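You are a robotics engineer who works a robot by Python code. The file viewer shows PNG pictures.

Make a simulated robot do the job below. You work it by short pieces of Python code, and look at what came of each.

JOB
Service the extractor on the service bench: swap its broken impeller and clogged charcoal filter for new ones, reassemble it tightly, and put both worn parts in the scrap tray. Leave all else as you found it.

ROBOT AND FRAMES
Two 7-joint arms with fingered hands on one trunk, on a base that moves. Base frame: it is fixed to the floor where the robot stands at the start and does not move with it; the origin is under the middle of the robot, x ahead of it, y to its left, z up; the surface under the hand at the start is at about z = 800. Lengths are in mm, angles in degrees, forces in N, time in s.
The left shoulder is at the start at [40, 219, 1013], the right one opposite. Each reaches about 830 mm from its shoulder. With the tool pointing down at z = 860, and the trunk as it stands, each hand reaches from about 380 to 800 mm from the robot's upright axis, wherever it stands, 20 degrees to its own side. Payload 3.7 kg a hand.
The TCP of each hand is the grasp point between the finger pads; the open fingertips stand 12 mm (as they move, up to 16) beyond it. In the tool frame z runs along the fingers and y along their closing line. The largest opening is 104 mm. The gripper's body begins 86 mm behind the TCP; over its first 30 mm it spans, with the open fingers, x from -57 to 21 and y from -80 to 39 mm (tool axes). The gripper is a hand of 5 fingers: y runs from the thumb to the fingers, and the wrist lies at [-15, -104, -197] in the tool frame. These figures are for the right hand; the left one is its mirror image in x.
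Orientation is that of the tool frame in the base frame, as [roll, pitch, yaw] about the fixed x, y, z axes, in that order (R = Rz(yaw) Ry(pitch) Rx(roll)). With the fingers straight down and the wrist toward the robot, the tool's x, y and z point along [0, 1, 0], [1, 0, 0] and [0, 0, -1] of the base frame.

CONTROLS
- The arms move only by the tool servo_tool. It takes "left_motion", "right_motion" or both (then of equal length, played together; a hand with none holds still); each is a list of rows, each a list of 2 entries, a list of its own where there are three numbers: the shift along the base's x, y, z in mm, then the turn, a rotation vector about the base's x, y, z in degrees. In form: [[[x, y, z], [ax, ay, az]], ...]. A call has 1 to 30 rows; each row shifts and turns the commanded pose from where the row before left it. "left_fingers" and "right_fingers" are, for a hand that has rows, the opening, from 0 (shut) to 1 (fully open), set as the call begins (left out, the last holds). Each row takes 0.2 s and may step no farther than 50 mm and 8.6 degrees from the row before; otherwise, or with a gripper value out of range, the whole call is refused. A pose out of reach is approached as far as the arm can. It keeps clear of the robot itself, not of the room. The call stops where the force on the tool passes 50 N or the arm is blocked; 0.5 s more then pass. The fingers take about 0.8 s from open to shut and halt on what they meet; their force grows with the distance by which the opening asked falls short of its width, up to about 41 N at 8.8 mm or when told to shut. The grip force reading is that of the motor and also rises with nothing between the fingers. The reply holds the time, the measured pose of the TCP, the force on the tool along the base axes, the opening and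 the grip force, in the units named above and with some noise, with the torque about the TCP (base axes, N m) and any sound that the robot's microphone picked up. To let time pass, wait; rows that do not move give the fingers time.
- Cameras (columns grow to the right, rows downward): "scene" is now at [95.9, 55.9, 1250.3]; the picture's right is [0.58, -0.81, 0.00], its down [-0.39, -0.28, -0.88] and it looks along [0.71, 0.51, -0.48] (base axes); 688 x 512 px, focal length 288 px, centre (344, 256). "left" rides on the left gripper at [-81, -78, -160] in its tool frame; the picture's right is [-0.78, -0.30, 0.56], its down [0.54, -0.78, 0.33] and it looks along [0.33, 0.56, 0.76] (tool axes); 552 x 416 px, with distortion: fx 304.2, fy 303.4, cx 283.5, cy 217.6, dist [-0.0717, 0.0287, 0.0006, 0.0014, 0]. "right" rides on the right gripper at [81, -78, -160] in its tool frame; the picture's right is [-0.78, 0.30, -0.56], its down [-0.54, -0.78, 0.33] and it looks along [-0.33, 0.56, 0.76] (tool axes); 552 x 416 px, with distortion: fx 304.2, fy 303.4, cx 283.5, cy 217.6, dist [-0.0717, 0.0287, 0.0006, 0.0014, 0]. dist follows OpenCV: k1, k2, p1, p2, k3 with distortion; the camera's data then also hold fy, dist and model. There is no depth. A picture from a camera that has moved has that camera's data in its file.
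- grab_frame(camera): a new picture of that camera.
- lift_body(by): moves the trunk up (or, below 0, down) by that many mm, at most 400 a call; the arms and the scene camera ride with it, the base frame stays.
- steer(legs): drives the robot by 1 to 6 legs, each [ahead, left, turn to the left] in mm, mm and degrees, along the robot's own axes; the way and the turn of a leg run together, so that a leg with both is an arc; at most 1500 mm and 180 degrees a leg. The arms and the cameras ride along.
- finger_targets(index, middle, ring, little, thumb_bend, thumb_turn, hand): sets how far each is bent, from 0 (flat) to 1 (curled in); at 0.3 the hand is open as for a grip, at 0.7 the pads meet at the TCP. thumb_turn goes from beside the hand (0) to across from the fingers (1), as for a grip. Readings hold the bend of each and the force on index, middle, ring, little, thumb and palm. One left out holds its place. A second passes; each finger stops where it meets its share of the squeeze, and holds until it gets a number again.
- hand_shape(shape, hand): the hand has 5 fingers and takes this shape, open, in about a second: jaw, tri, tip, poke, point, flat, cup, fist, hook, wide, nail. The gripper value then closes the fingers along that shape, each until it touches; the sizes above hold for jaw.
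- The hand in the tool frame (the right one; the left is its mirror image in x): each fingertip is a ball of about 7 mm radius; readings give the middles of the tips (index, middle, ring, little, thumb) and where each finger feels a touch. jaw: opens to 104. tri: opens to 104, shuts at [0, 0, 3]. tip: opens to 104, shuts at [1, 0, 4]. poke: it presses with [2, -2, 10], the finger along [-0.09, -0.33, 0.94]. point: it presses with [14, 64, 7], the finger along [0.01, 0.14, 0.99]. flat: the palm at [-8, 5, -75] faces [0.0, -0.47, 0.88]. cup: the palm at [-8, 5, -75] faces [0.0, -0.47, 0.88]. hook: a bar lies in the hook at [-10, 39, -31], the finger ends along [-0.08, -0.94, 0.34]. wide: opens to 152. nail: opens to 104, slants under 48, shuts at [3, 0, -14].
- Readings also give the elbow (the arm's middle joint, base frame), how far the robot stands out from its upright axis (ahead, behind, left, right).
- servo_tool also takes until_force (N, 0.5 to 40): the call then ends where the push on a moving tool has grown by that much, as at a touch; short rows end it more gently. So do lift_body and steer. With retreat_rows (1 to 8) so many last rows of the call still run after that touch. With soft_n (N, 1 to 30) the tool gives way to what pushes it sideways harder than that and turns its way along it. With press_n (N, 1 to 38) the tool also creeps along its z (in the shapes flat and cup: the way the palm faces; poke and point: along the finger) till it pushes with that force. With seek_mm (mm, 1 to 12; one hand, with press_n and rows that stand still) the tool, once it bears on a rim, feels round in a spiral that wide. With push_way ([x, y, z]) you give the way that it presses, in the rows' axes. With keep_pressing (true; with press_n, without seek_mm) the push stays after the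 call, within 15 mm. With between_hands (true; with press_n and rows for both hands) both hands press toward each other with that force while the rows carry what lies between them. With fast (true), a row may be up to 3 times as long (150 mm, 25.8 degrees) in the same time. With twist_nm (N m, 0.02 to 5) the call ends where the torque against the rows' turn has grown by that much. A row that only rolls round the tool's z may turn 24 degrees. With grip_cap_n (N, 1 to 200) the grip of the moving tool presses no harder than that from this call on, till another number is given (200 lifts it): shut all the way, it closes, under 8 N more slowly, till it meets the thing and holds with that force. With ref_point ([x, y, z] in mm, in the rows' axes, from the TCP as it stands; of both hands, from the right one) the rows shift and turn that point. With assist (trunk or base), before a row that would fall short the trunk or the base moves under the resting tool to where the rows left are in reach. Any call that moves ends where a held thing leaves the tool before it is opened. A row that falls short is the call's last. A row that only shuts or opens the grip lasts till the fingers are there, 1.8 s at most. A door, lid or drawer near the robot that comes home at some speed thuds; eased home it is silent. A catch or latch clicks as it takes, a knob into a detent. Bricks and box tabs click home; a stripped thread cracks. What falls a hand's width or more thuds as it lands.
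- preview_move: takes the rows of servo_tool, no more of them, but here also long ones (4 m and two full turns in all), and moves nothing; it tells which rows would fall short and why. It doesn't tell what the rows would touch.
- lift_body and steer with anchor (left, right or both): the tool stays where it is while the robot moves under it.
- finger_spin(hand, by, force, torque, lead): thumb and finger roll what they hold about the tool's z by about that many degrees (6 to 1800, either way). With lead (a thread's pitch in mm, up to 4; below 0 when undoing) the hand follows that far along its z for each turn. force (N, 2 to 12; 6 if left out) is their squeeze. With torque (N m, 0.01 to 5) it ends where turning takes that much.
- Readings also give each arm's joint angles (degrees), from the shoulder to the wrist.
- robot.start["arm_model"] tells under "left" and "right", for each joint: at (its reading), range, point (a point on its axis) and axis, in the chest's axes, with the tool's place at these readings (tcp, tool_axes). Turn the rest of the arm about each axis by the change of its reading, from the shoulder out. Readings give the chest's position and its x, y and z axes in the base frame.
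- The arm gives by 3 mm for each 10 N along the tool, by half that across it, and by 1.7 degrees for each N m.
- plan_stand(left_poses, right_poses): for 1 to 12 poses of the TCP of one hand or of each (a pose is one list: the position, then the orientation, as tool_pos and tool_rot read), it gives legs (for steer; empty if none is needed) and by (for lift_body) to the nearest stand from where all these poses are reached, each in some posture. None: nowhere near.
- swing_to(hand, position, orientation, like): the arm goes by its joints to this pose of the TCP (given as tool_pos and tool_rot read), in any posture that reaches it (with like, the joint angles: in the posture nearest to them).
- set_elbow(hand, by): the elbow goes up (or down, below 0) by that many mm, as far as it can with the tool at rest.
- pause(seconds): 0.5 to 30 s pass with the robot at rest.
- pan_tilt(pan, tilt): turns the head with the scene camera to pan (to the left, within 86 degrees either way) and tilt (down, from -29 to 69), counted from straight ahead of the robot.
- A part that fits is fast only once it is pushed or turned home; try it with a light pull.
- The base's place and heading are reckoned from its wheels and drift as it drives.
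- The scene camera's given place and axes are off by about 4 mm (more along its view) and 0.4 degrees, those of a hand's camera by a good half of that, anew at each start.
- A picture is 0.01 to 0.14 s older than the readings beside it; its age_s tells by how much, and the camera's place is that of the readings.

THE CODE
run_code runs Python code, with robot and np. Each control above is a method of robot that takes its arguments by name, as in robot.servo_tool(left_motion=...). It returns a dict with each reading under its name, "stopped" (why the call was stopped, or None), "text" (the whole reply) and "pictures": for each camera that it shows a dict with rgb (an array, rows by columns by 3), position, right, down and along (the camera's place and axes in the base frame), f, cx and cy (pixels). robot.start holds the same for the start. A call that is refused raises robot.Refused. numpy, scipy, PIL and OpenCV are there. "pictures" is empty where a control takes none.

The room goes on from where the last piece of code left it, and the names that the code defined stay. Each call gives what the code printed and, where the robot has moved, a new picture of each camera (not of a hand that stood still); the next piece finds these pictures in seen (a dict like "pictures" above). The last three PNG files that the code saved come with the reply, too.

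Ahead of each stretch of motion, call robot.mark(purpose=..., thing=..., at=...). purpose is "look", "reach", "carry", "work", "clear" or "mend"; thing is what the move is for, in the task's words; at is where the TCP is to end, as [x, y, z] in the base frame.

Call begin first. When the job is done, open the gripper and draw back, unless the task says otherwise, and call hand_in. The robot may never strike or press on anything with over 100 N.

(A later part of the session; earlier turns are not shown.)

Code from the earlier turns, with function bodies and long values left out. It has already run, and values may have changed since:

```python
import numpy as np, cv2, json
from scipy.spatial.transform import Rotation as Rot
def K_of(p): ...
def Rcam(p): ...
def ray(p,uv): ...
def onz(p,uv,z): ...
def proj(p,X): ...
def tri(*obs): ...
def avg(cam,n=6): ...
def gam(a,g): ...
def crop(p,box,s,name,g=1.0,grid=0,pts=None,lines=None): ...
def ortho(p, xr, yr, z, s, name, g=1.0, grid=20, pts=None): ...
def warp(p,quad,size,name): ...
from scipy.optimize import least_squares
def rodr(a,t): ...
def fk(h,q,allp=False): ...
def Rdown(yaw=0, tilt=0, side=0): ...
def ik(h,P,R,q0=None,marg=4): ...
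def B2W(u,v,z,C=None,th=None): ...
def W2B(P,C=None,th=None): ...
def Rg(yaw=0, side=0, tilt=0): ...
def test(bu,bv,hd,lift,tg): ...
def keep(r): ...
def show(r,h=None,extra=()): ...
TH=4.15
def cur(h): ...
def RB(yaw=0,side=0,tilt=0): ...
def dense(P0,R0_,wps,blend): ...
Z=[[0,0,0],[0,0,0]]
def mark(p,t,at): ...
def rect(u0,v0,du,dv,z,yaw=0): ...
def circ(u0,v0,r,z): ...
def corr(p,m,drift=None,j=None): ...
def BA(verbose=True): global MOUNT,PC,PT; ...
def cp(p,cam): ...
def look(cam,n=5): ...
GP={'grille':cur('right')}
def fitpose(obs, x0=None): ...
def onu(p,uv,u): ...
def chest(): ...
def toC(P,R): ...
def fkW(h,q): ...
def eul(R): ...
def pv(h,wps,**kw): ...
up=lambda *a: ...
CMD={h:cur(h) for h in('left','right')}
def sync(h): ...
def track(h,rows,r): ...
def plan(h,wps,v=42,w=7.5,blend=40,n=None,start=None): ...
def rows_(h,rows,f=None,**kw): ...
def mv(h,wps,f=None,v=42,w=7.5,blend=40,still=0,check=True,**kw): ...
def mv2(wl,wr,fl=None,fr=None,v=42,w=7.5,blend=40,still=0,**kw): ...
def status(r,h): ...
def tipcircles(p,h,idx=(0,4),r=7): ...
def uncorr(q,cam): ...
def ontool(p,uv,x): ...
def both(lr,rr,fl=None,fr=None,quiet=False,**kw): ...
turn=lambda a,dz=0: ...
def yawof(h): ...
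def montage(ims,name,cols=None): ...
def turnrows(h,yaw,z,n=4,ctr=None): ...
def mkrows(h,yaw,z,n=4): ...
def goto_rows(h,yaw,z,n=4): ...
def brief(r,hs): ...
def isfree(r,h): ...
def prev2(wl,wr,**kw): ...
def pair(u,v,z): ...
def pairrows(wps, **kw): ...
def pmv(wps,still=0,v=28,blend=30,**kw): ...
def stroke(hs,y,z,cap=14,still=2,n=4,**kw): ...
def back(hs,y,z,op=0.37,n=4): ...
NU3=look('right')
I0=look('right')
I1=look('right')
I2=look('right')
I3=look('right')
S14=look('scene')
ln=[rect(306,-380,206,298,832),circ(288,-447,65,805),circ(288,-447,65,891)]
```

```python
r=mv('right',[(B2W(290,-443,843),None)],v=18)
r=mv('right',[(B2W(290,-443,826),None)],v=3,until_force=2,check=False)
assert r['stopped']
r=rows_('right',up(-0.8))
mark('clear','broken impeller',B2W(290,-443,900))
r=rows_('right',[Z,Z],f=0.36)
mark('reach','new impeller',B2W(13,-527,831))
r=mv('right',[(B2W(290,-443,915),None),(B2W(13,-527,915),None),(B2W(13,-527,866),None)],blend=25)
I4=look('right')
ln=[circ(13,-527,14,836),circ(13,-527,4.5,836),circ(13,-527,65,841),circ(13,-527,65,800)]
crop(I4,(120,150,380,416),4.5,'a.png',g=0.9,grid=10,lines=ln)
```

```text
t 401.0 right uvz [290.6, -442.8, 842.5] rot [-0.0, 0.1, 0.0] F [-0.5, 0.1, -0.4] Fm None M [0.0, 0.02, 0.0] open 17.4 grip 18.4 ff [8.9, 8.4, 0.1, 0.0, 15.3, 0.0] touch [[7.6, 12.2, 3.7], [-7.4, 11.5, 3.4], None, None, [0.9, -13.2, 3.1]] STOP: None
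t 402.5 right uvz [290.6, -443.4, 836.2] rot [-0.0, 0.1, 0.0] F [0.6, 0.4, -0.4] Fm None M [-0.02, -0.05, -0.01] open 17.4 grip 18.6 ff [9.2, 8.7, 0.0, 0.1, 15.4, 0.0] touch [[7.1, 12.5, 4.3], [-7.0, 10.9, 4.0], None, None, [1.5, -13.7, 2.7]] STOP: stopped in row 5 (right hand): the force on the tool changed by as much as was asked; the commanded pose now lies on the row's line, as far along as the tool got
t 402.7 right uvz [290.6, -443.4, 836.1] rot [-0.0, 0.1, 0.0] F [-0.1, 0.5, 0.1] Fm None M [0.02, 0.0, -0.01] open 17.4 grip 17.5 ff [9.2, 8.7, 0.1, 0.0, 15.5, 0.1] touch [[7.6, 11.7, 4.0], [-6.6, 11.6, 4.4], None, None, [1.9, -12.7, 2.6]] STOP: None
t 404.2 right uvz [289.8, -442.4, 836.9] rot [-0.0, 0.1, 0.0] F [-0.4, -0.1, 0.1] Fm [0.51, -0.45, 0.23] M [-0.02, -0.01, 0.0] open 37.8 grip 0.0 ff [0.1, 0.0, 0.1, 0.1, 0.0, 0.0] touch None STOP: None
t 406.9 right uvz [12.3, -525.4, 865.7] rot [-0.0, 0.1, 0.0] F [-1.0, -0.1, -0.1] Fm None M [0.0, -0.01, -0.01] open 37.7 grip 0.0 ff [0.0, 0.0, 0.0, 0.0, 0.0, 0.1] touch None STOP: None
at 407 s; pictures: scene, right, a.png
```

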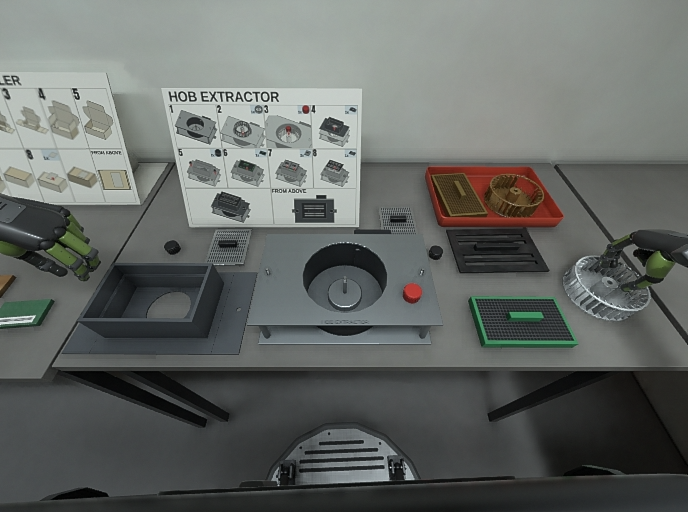

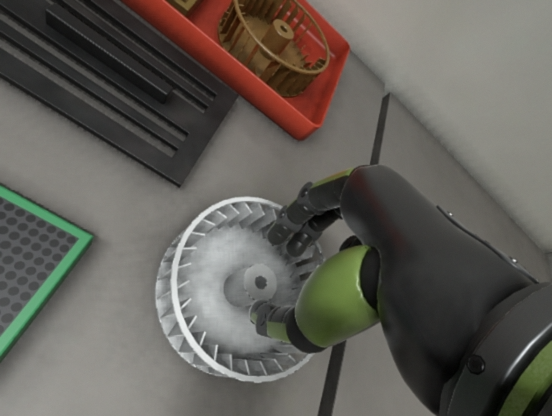

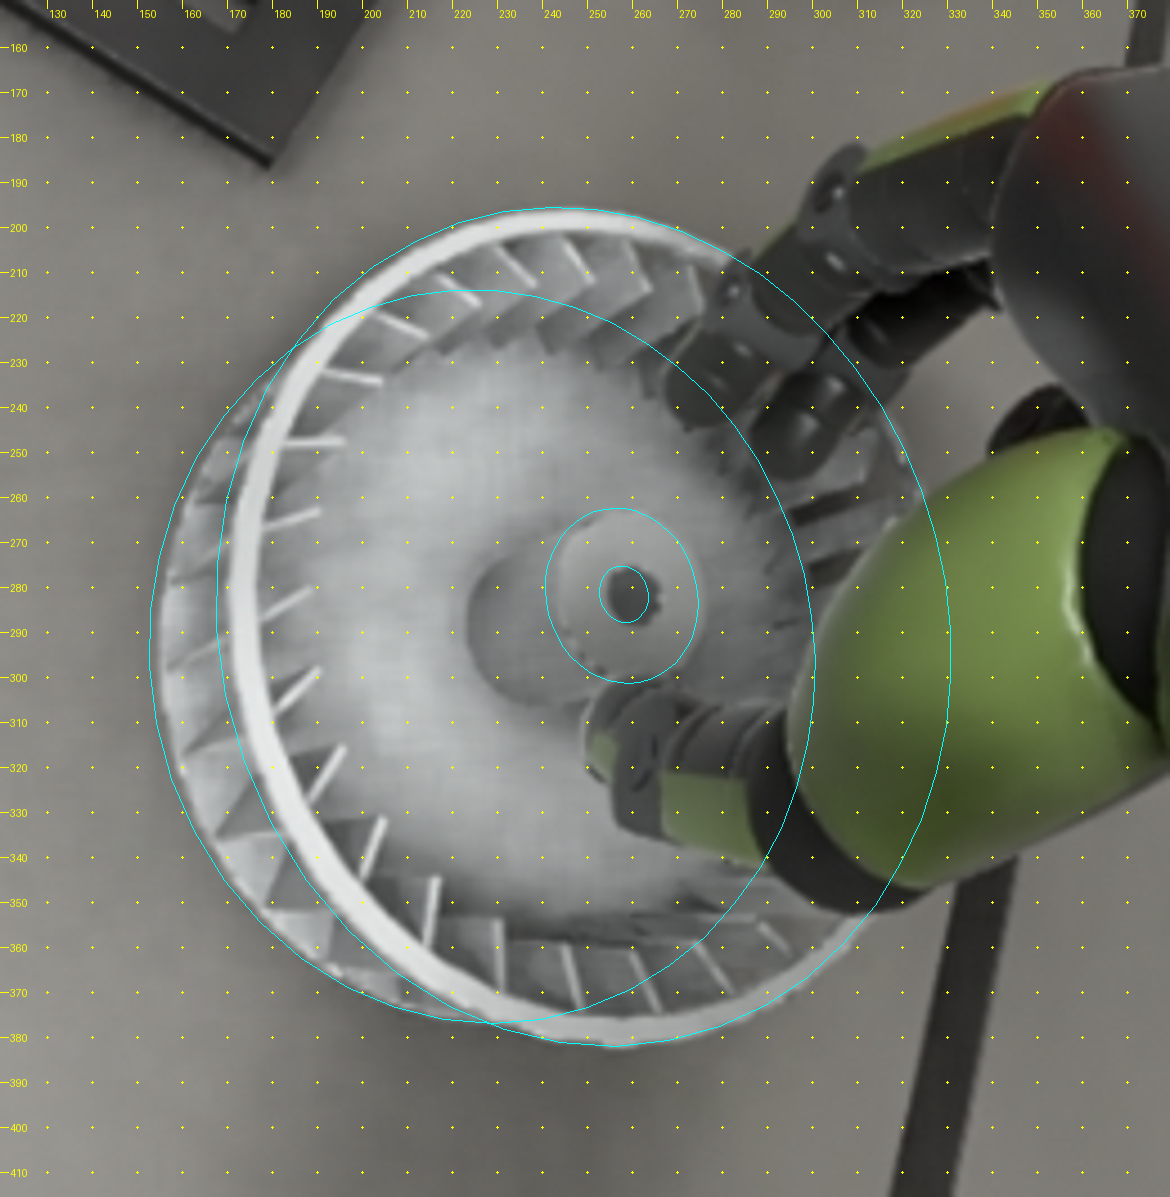

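```python
hb=W2B(onz(I4,(260.3,282.3),836)); print(hb)
r=mv('right',[(B2W(hb[0]-0.3,hb[1]-0.2,848),None),(B2W(hb[0]-0.3,hb[1]-0.2,831),None)],v=12,until_force=4)
r=rows_('right',[Z,Z],f=0,grip_cap_n=18)
GP['newimp']=cur('right'); I5=look('right')
mark('carry','new impeller',B2W(0,0,856))
r=mv('right',[(B2W(hb[0],hb[1],900),None),(B2W(15,-330,975),None),(B2W(0,0,975),None),(B2W(0.3,-0.5,925),None)],blend=40)
I6=look('right');S15=look('scene')
montage([crop(p,(140,150,380,416),3,None,g=0.8,grid=20) for p in(I5,I6)],'a.png')
```

```text
[  13.3  -528.75  836.  ]
t 409.4 right uvz [11.8, -528.7, 830.3] rot [-0.0, 0.0, 0.1] F [-0.2, 0.8, 0.4] Fm None M [0.02, -0.05, -0.03] open 38.0 grip 0.1 ff [0.0, 0.7, 0.0, 0.0, 0.1, 0.1] touch [None, [-10.3, 51.2, -13.6], None, None, None] STOP: None
t 411.1 right uvz [11.8, -528.8, 829.9] rot [-0.0, 0.0, 0.1] F [-0.3, 0.3, 0.0] Fm [-0.05, 0.02, 0.22] M [0.05, -0.03, -0.03] open 19.3 grip 12.6 ff [5.7, 5.0, 0.0, 0.1, 10.0, 0.0] touch [[7.6, 11.8, 4.1], [-6.9, 11.3, 4.2], None, None, [2.6, -13.4, 2.7]] STOP: None
t 415.0 right uvz [0.3, 0.9, 925.5] rot [-0.1, 0.1, 0.0] F [-0.2, -0.2, -0.4] Fm None M [0.01, 0.0, 0.01] open 19.2 grip 18.0 ff [8.6, 7.1, 0.1, 0.1, 14.3, 0.1] touch [[8.1, 11.9, 3.7], [-6.7, 11.1, 4.4], None, None, [2.2, -13.0, 3.0]] STOP: None
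at 415 s; pictures: scene, right, a.png
```

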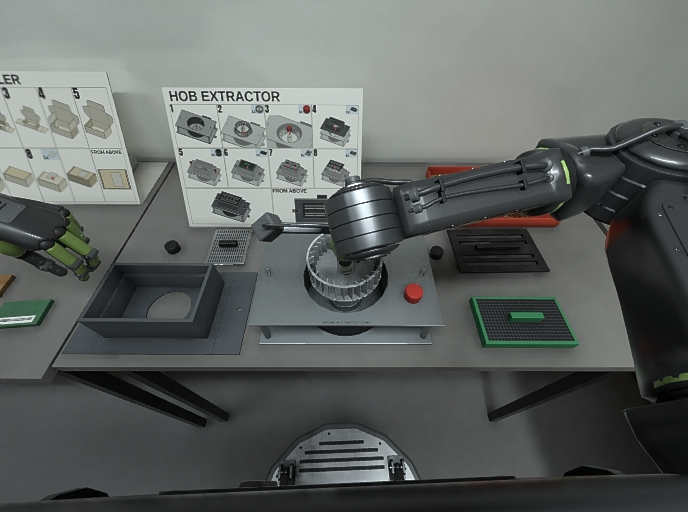

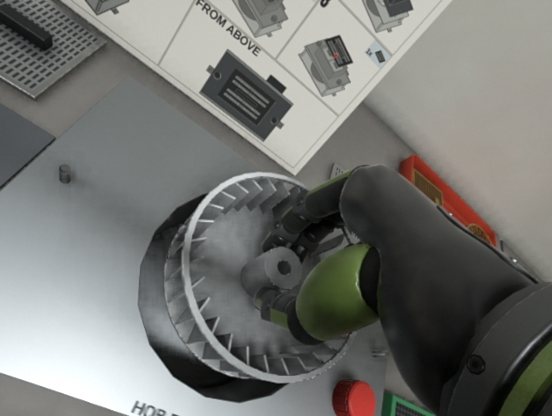

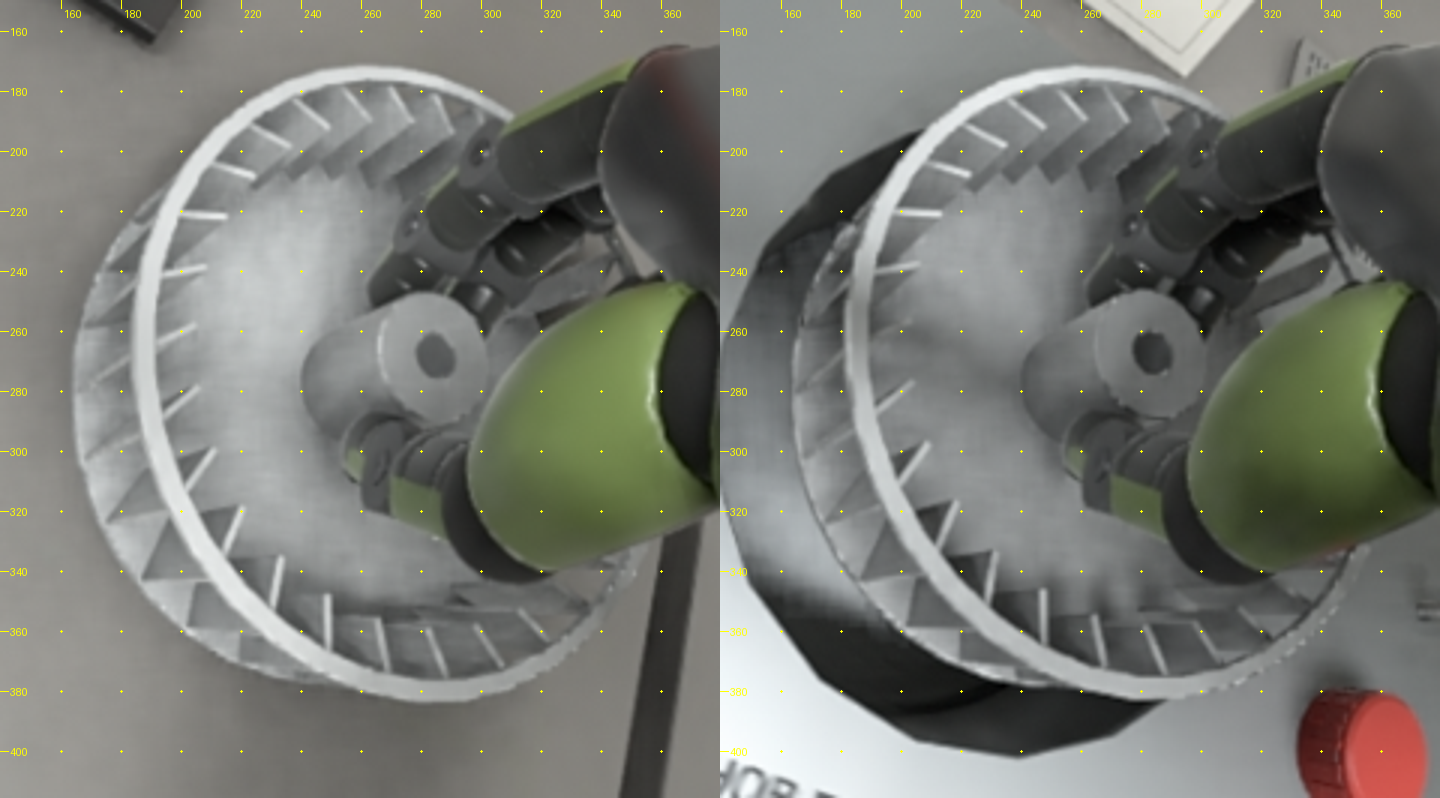

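```python
print(W2B(onz(I6,(283.7,267.5),925.5+6)),W2B(onz(I2,(282.5,268.7),909.7+5.5)),W2B(onz(I1,(282.5,271),861)))
r=mv('right',[(B2W(-0.2,-0.6,910),RB()),(B2W(-0.2,-0.6,890),None)],v=4,until_force=3,blend=3)
```

```text
[  1.29   3.2  931.5 ] [  1.25   1.92 915.2 ] [ -0.07   0.24 861.  ]
t 417.1 right uvz [0.2, -0.1, 900.8] rot [-0.1, 0.2, 0.0] F [-0.6, -0.6, -1.0] Fm None M [-0.01, 0.03, -0.04] open 19.5 grip 17.8 ff [9.2, 8.2, 0.0, 0.0, 15.3, 0.0] touch [[7.4, 12.4, 3.8], [-6.3, 11.4, 4.3], None, None, [1.0, -13.1, 3.1]] STOP: stopped in row 8 (right hand): the force on the tool changed by as much as was asked; the commanded pose now lies on the row's line, as far along as the tool got
at 417 s; pictures: scene, right
```

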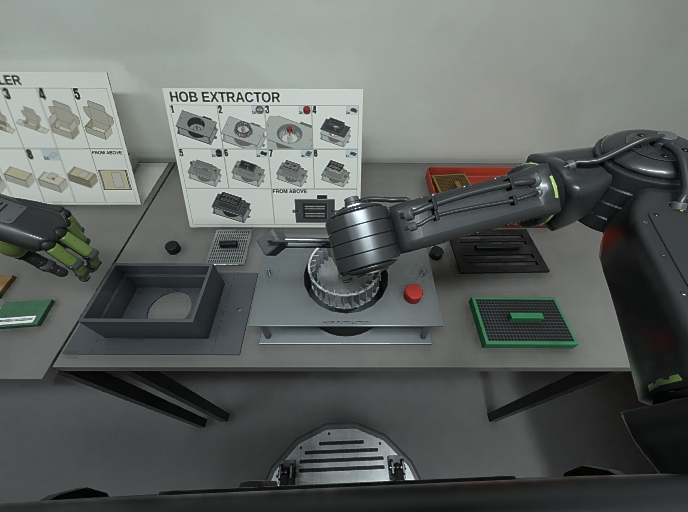

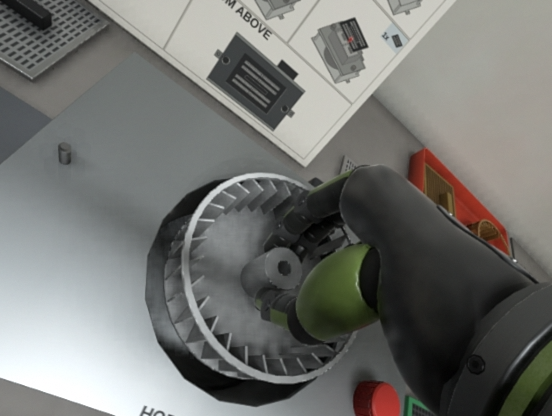

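```python
I7=look('right',8)
def edgepts(p,lines,half=4,sign=0):
    # for each point of a model curve find the strongest edge across it
    g=cv2.GaussianBlur(np.asarray(p['rgb'],np.float32),(0,0),0.7); U=proj(p,np.array(lines)); T=np.gradient(U,axis=0); T/=np.linalg.norm(T,axis=1)[:,None]; N=np.c_[T[:,1],-T[:,0]]
    s=np.arange(-half,half+.01,0.1); out=[]
    for u,n in zip(U,N):
        q=(u+s[:,None]*n).astype(np.float32)
        v=cv2.remap(g,q[None,:,0],q[None,:,1],cv2.INTER_CUBIC)[0].mean(1); d=np.gradient(cv2.GaussianBlur(v[None],(0,0),2)[0]) if False else np.gradient(np.convolve(v,np.ones(5)/5,'same'))
        d[:4]=0;d[-4:]=0; d=np.abs(d) if sign==0 else d*sign
        i=np.argmax(d); out.append(np.r_[q[i],d[i]*10])
    return np.array(out)
z=cur('right')[0][2]
ln=[circ(0,0,14,z+6),circ(0,0,4.5,z+6),circ(0,0,64,z+11),circ(0,0,64,z-30),circ(0,0,77,884),circ(0,140,3,899),circ(0,140,3,884)]
crop(I7,(40,130,380,416),4,'a.png',g=0.8,grid=0,lines=ln)
z=855.5
ln=[circ(0,0,14,z+5.5),circ(0,0,4.5,z+5.5),circ(0,0,64,z+10.5),circ(0,0,77,884),circ(0,140,3,899),circ(0,140,3,884)]
crop(I1,(40,70,380,416),4,'b.png',g=0.6,grid=0,lines=ln)
```

```text
at 417 s; pictures: a.png, b.png
```

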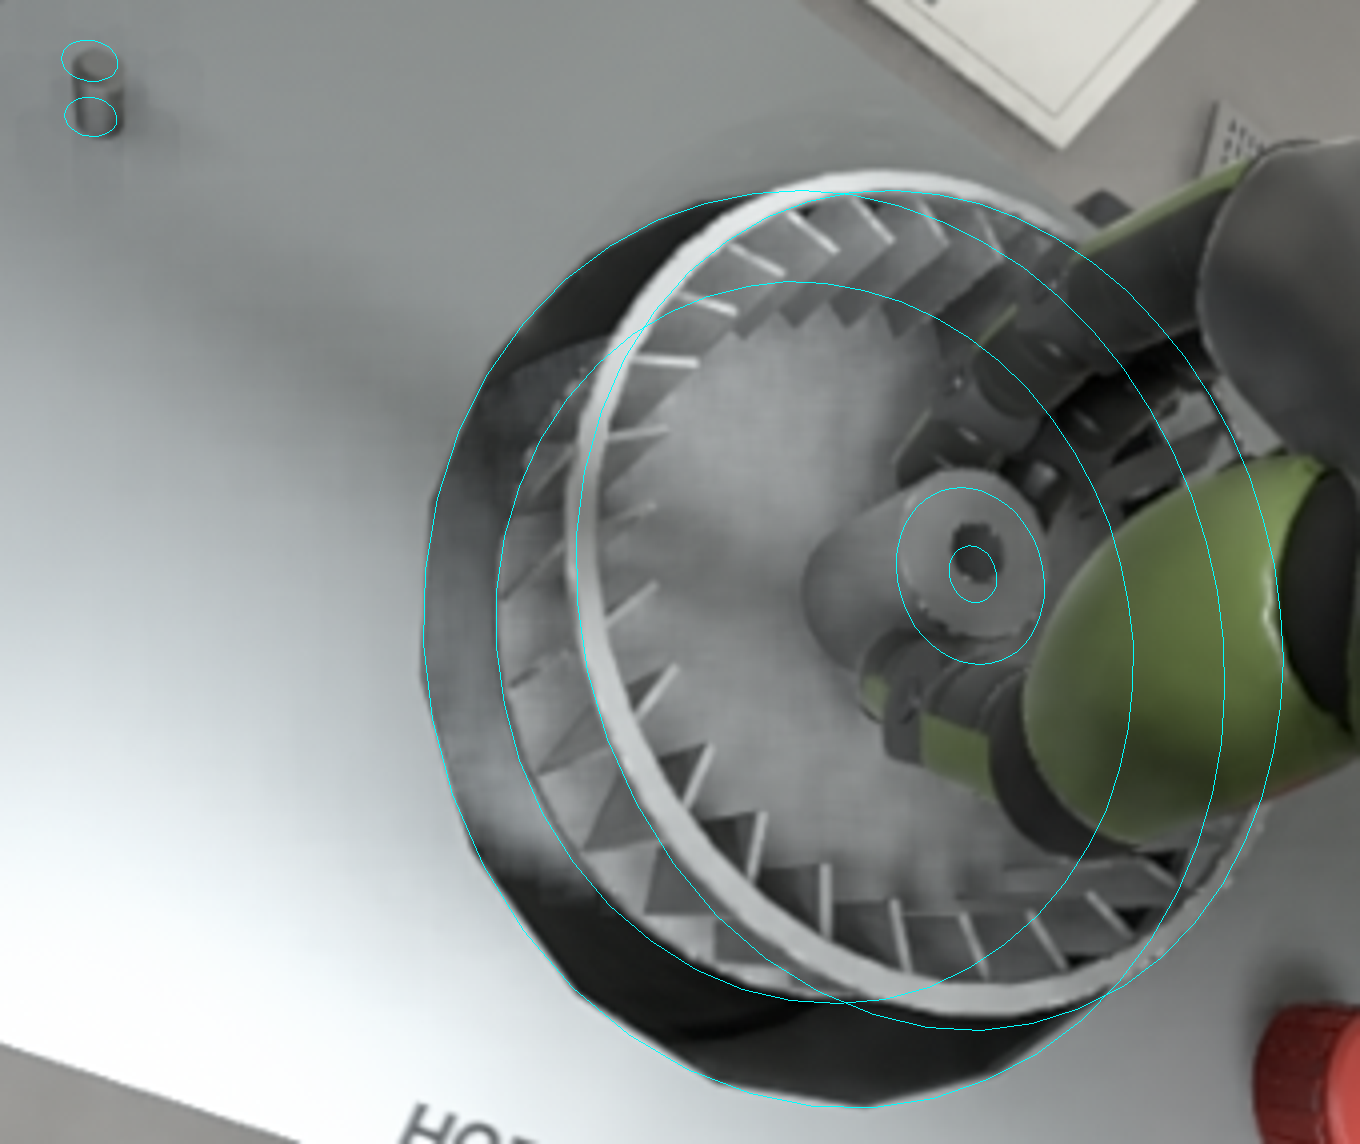

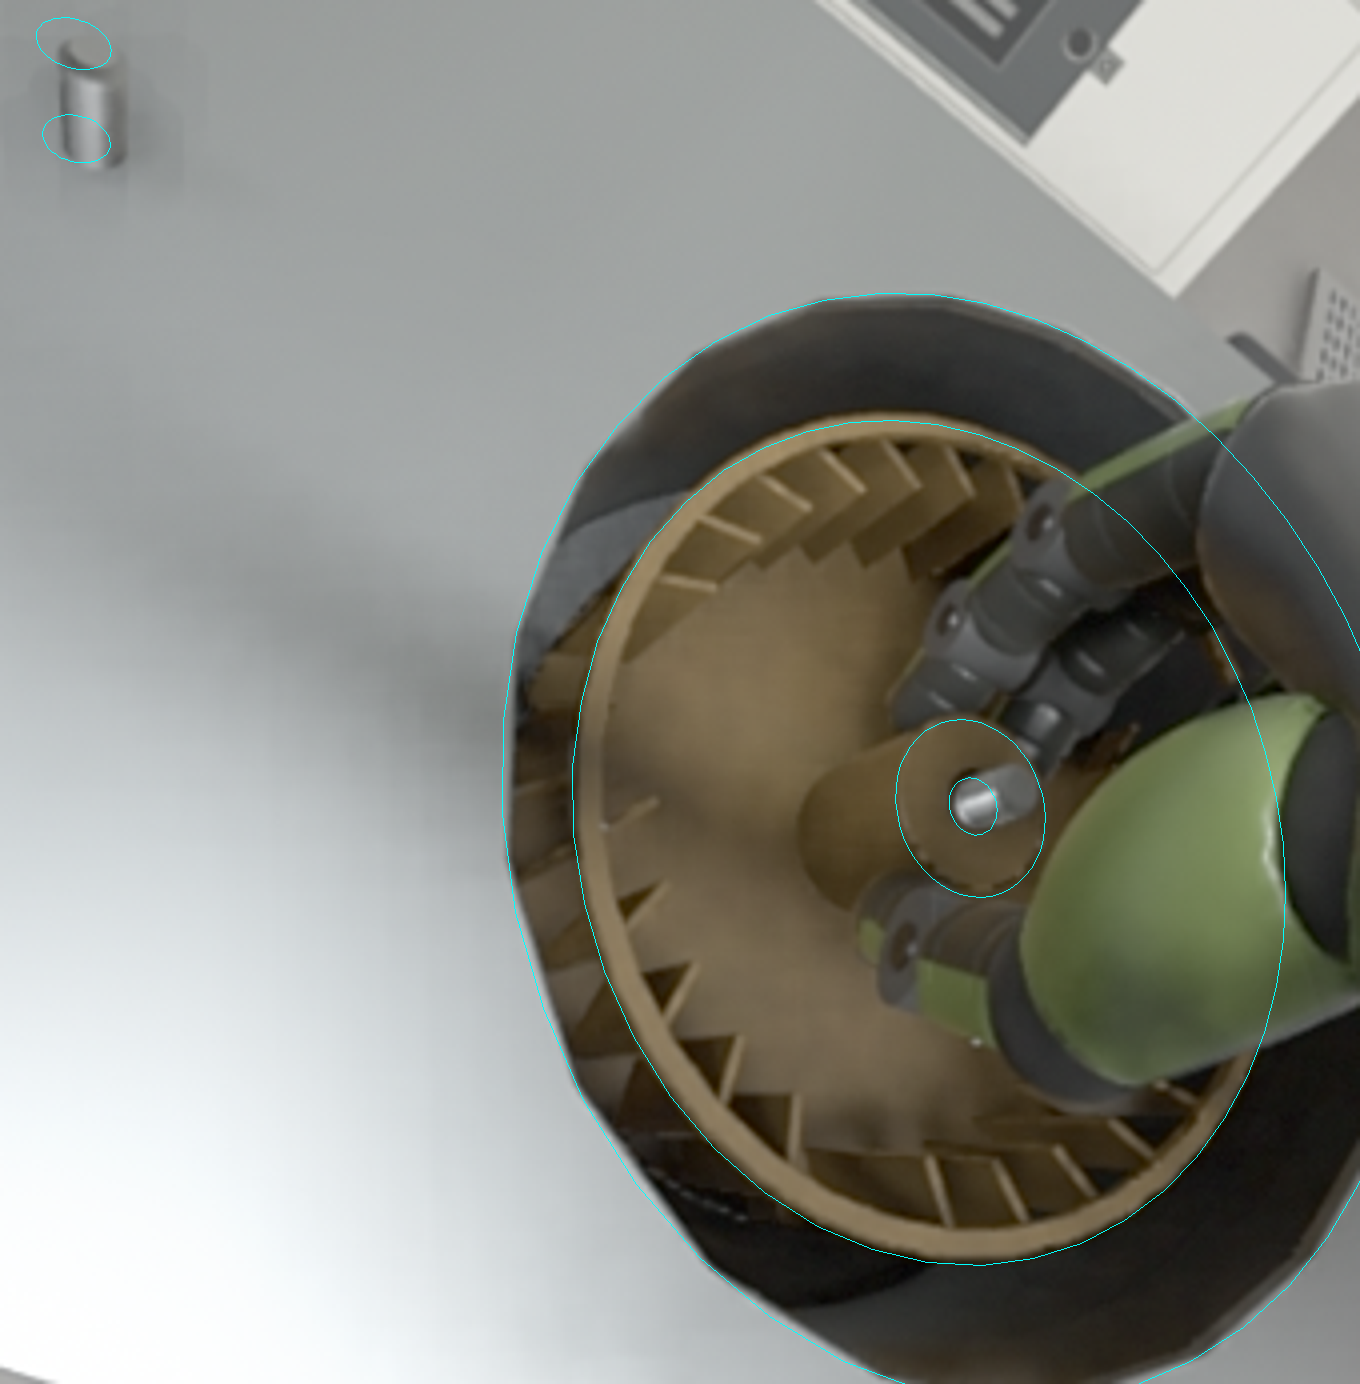

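```python
def circ3(x,r,w,a0=0,a1=360,n=40):
    R=Rot.from_euler('xy',x[3:5],degrees=True).as_matrix()
    return np.array([B2W(*(R@[r*np.cos(t),r*np.sin(t),w]+x[:3])) for t in np.radians(np.linspace(a0,a1,n))])
def fitcircles(p,x0,curves,free=(0,1,2,3,4),its=(6,3,2),draw=None):
    x=np.array(x0,float); free=list(free)
    for half in its:
        E=[edgepts(p,circ3(x,r,w,a0,a1,n),half,sg) for r,w,a0,a1,n,sg in curves]
        def f(y):
            xx=x.copy();xx[free]=y;res=[]
            for e,(r,w,a0,a1,n,sg) in zip(E,curves):
                U=proj(p,circ3(xx,r,w,a0,a1,n));T=np.gradient(U,axis=0);T/=np.linalg.norm(T,axis=1)[:,None]
                res.append(((e[:,:2]-U)*np.c_[T[:,1],-T[:,0]]).sum(1))
            return np.concatenate(res)
        s=least_squares(f,x[free],loss='soft_l1',f_scale=0.4); x[free]=s.x
    print('fit',x.round(2),'rms',np.sqrt(np.mean(s.fun**2)).round(2))
    if draw: return x,crop(p,draw,3,None,g=0.7,lines=[circ3(x,*c[:5]) for c in curves])
    return x
cur_imp=[(65,5,25,215,50,0),(65,-34.5,80,165,20,0),(4.6,0,0,360,16,0),(13.8,0,40,170,12,0)]
ims=[]
for p,x0 in ((I5,(13,-528.7,836,0,0)),(I6,(1.3,3.2,931.5,0,0)),(I7,(1.3,2,906.8,0,0))):
    x,im=fitcircles(p,x0,cur_imp,draw=(140,150,380,416)); ims.append(im)
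    R=Rot.from_euler('xy',x[3:5],degrees=True).as_matrix(); print('   bore bottom',(R@[0,0,-36]+x[:3]).round(1))
x,im=fitcircles(I1,(0,0.3,861,0,0),[(65,5,25,215,50,0)],free=(0,1,2),draw=(140,150,380,416)); ims.append(im)
x,im=fitcircles(I2,(1,2,915,0,0),cur_imp,draw=(140,150,380,416))
R=Rot.from_euler('xy',x[3:5],degrees=True).as_matrix(); print('   bore bottom',(R@[0,0,-36]+x[:3]).round(1))
montage(ims,'a.png',2)
```

```text
fit [  13.69 -528.01  835.36    0.2     0.2 ] rms 0.47
   bore bottom [  13.6 -527.9  799.4]
fit [  1.87   2.78 930.23  -1.48   1.  ] rms 0.56
   bore bottom [  1.2   1.8 894.2]
fit [  2.76   1.42 908.22  -2.34   1.12] rms 0.52
   bore bottom [  2.1  -0.1 872.3]
fit [  2.22  -1.24 858.96   0.     0.  ] rms 0.41
fit [  1.58   1.04 912.68  -1.04   2.4 ] rms 0.89
   bore bottom [  0.1   0.4 876.7]
at 417 s; pictures: a.png
```

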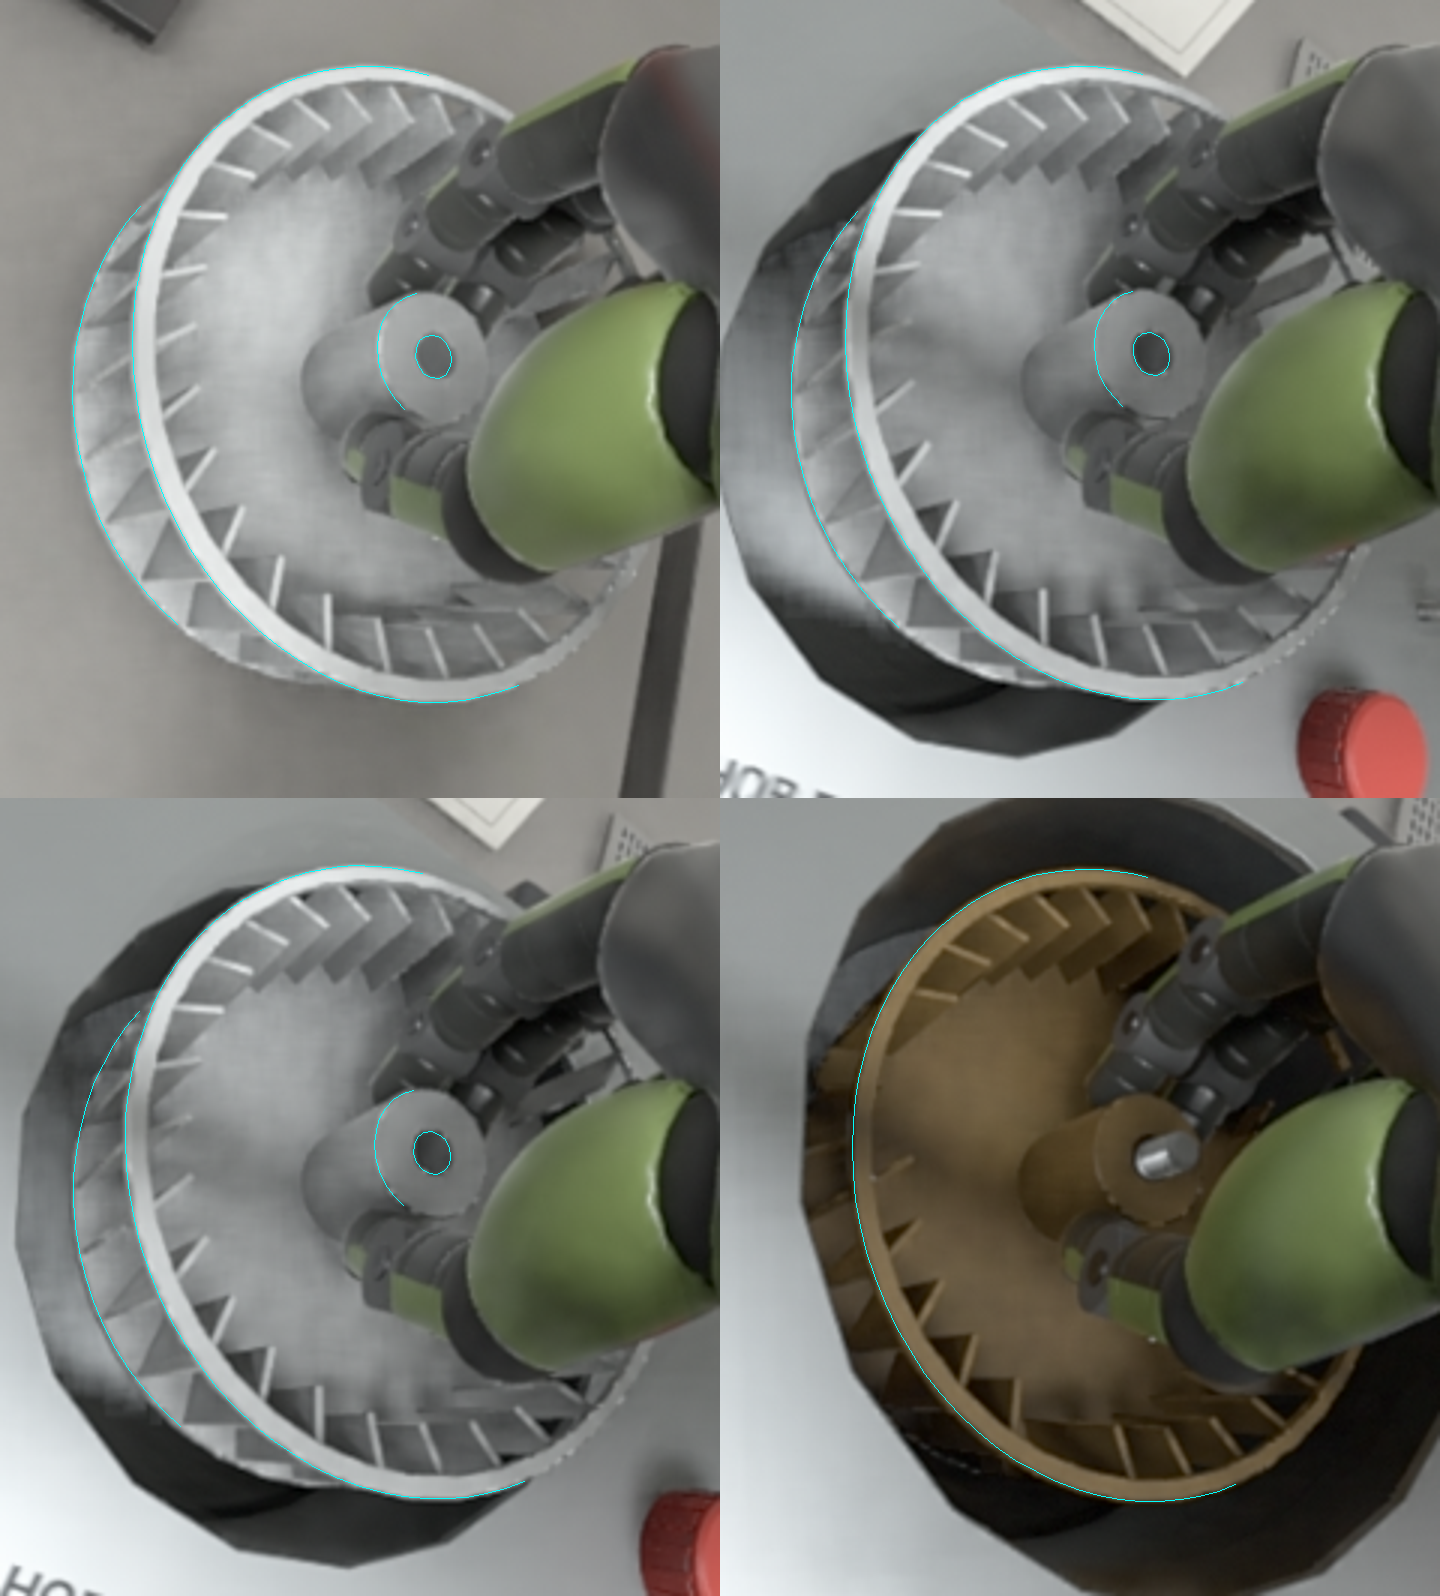

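```python
def Rb(rx,ry,rz=0):
    # small turn about the bench's axes
    A=Rot.from_euler('z',TH,degrees=True).as_matrix(); return A@Rot.from_euler('xyz',[rx,ry,rz],degrees=True).as_matrix()@A.T
def nudge(h,d,rot=(0,0,0),about=(0,0,0)):
    # pose after turning about the point 'about' (bench axes, from the TCP) and shifting by d
    P,R=CMD[h]; o=B2W(0,0,0); a=B2W(*about)-o; Q=Rb(*rot)
    return P+a-Q@a+(B2W(*d)-o), Q@R
P1,R1_=nudge('right',(-1.4,-0.2,2.0),(1.6,-0.9,0),(1,0,-29))
r=mv('right',[(P1,R1_),(P1+[0,0,-14],None)],v=3,until_force=3,blend=1)
```

```text
t 419.4 right uvz [-1.6, -2.6, 890.5] rot [1.7, -0.8, 0.1] F [1.3, 0.2, -1.4] Fm None M [0.0, 0.0, -0.02] open 19.0 grip 18.4 ff [9.1, 8.3, 0.1, 0.0, 15.2, 0.1] touch [[8.6, 12.2, 4.1], [-7.2, 11.9, 3.5], None, None, [1.4, -13.1, 1.4]] STOP: None
at 419 s; pictures: scene, right
```

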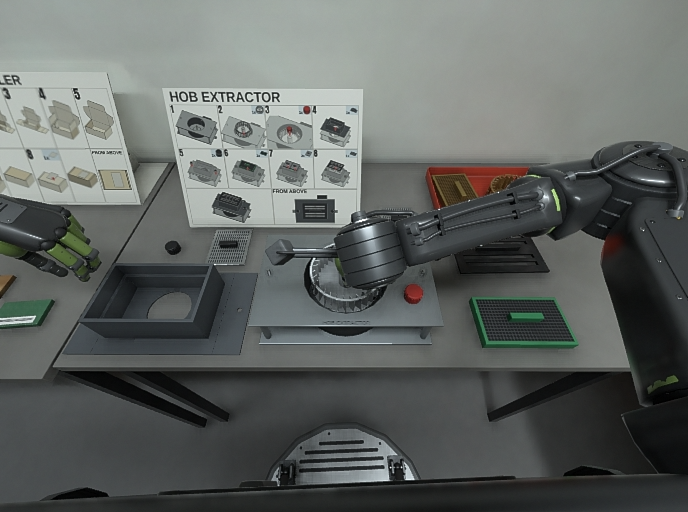

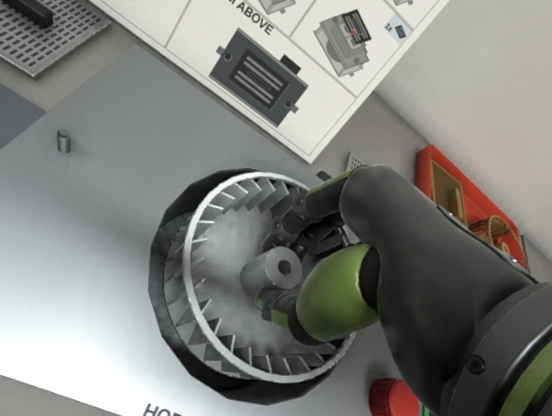

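```python
mark('work','new impeller',B2W(-1,-1.5,854))
r=mv('right',[(B2W(-0.8,-1.8,848),None)],v=5,until_force=7,still=0)
I8=look('right')
ln=[circ(0,0,14,861),circ(0,0,4,873),circ(0,0,65,866)]
montage([crop(p,(200,200,340,340),5,None,g=0.7,grid=20,lines=ln) for p in(I1,I8)],'a.png')
```

```text
t 421.8 right uvz [-1.4, -0.8, 850.9] rot [1.9, -1.0, 0.1] F [0.5, -1.2, 3.4] Fm None M [0.01, -0.04, 0.0] open 19.1 grip 18.4 ff [10.2, 6.8, 0.0, 0.0, 16.0, 0.1] touch [[7.1, 13.1, 4.0], [-6.6, 10.9, 2.2], None, None, [2.8, -12.2, 2.3]] STOP: None
at 422 s; pictures: scene, right, a.png
```

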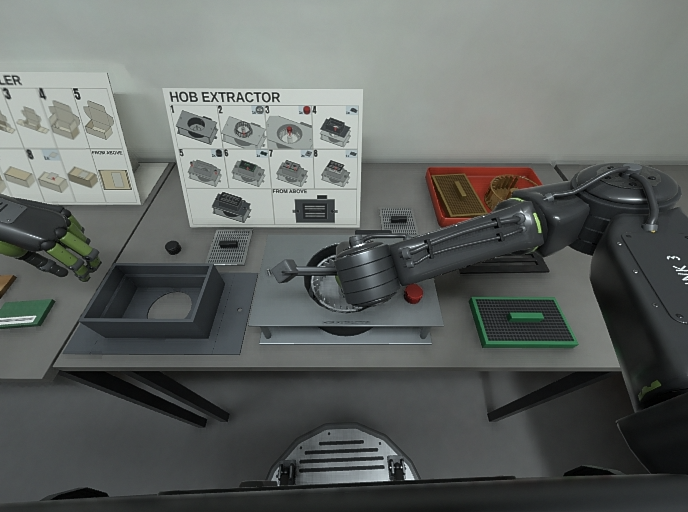

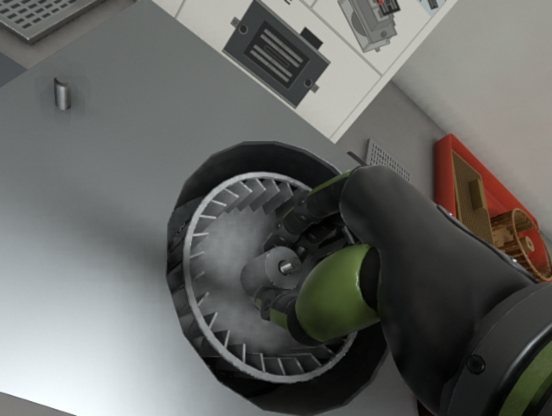

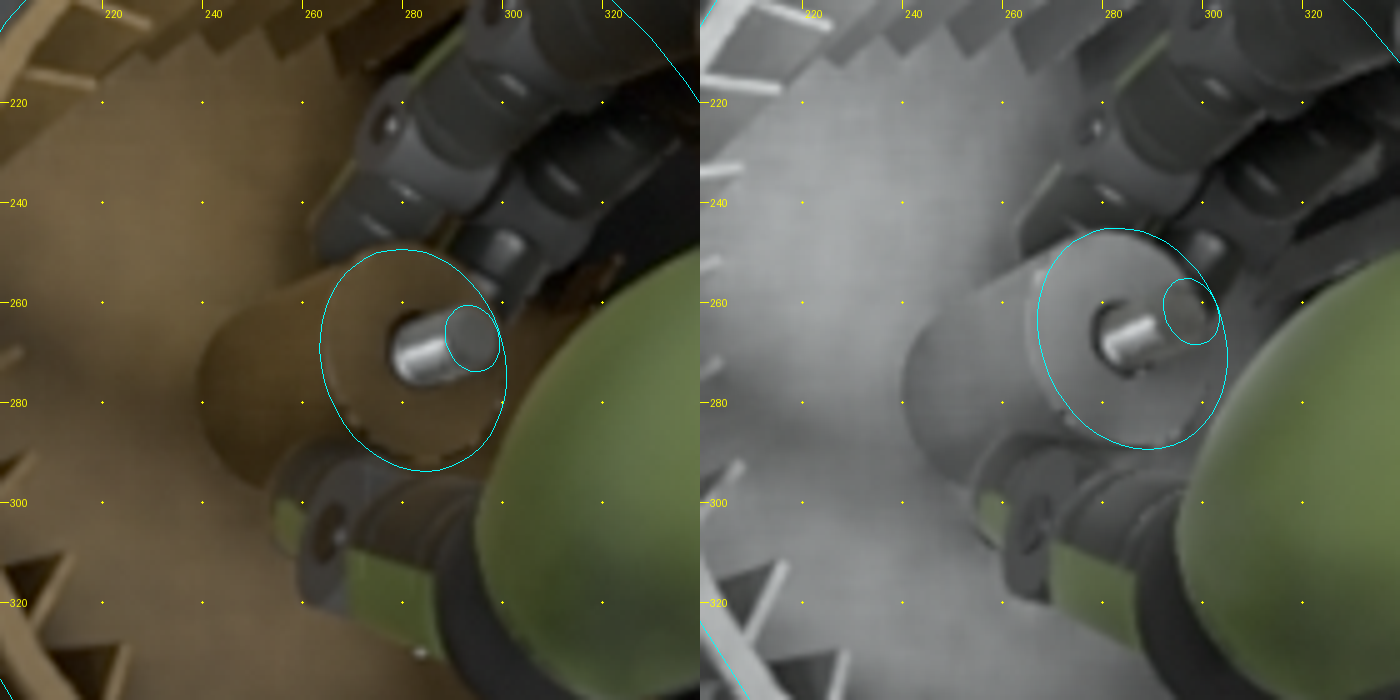

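```python
r=rows_('right',up(-1,-1,-0.7)+[Z,Z])
I9=look('right')
r=rows_('right',up(2.5))
mark('clear','new impeller',B2W(0,0,935))
r=rows_('right',[Z,Z],f=0.33)
mark('reach','impeller nut',GP['nut_set'][0])
Pn,Rn=GP['nut_set']
r=mv('right',[(B2W(0,-1,935),RB(0)),(Pn+[0,0,40],RB(80)),(Pn+[0,0,24],RB(95))],blend=18,w=8)
NU4=look('right');S16=look('scene')
nb=W2B(onz(NU3,(281,271),902));print(nb,W2B(Pn))
montage([crop(I9,(200,200,340,340),5,None,g=0.7,grid=20,lines=ln),crop(NU4,(200,200,340,340),5,None,g=0.7,grid=20,lines=[circ(*W2B(Pn)[:2],15,902)])],'a.png')
crop(S16,(290,225,410,335),10,'b.png',g=0.8,grid=10,lines=ln)
```

```text
t 422.8 right uvz [-1.1, -0.6, 850.4] rot [1.9, -1.0, 0.1] F [-1.6, -0.6, 8.4] Fm [-0.84, -0.74, 8.83] M [0.05, 0.01, -0.04] open 19.5 grip 17.9 ff [10.3, 7.5, 0.0, 0.0, 17.0, 0.1] touch [[7.1, 12.3, 4.1], [-6.8, 11.6, 3.6], None, None, [1.1, -13.3, 1.9]] STOP: None
t 423.2 right uvz [-1.1, -0.7, 850.6] rot [1.9, -0.9, 0.0] F [-0.2, 0.7, 5.2] Fm None M [0.03, -0.01, -0.03] open 19.5 grip 18.1 ff [10.6, 7.0, 0.0, 0.1, 16.0, 0.0] touch [[6.8, 12.2, 4.2], [-6.7, 10.9, 3.8], None, None, [1.4, -12.6, 2.0]] STOP: None
t 425.6 right uvz [-1.3, -0.9, 851.0] rot [1.8, -0.9, 0.1] F [0.7, -0.7, -1.5] Fm [0.1, -0.27, 0.22] M [0.03, 0.01, 0.0] open 36.1 grip 0.0 ff [0.0, 0.1, 0.0, 0.0, 0.1, 0.0] touch None STOP: None
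t 429.1 right uvz [-47.5, -116.3, 920.9] rot [0.2, -0.2, 94.7] F [-0.6, 0.3, 0.1] Fm None M [-0.02, 0.01, -0.02] open 36.1 grip 0.1 ff [0.1, 0.0, 0.0, 0.0, 0.1, 0.0] touch None STOP: None
[ -49.03 -115.31  902.  ] [ -46.77 -115.07  898.6 ]
at 429 s; pictures: scene, right, a.png, b.png
```

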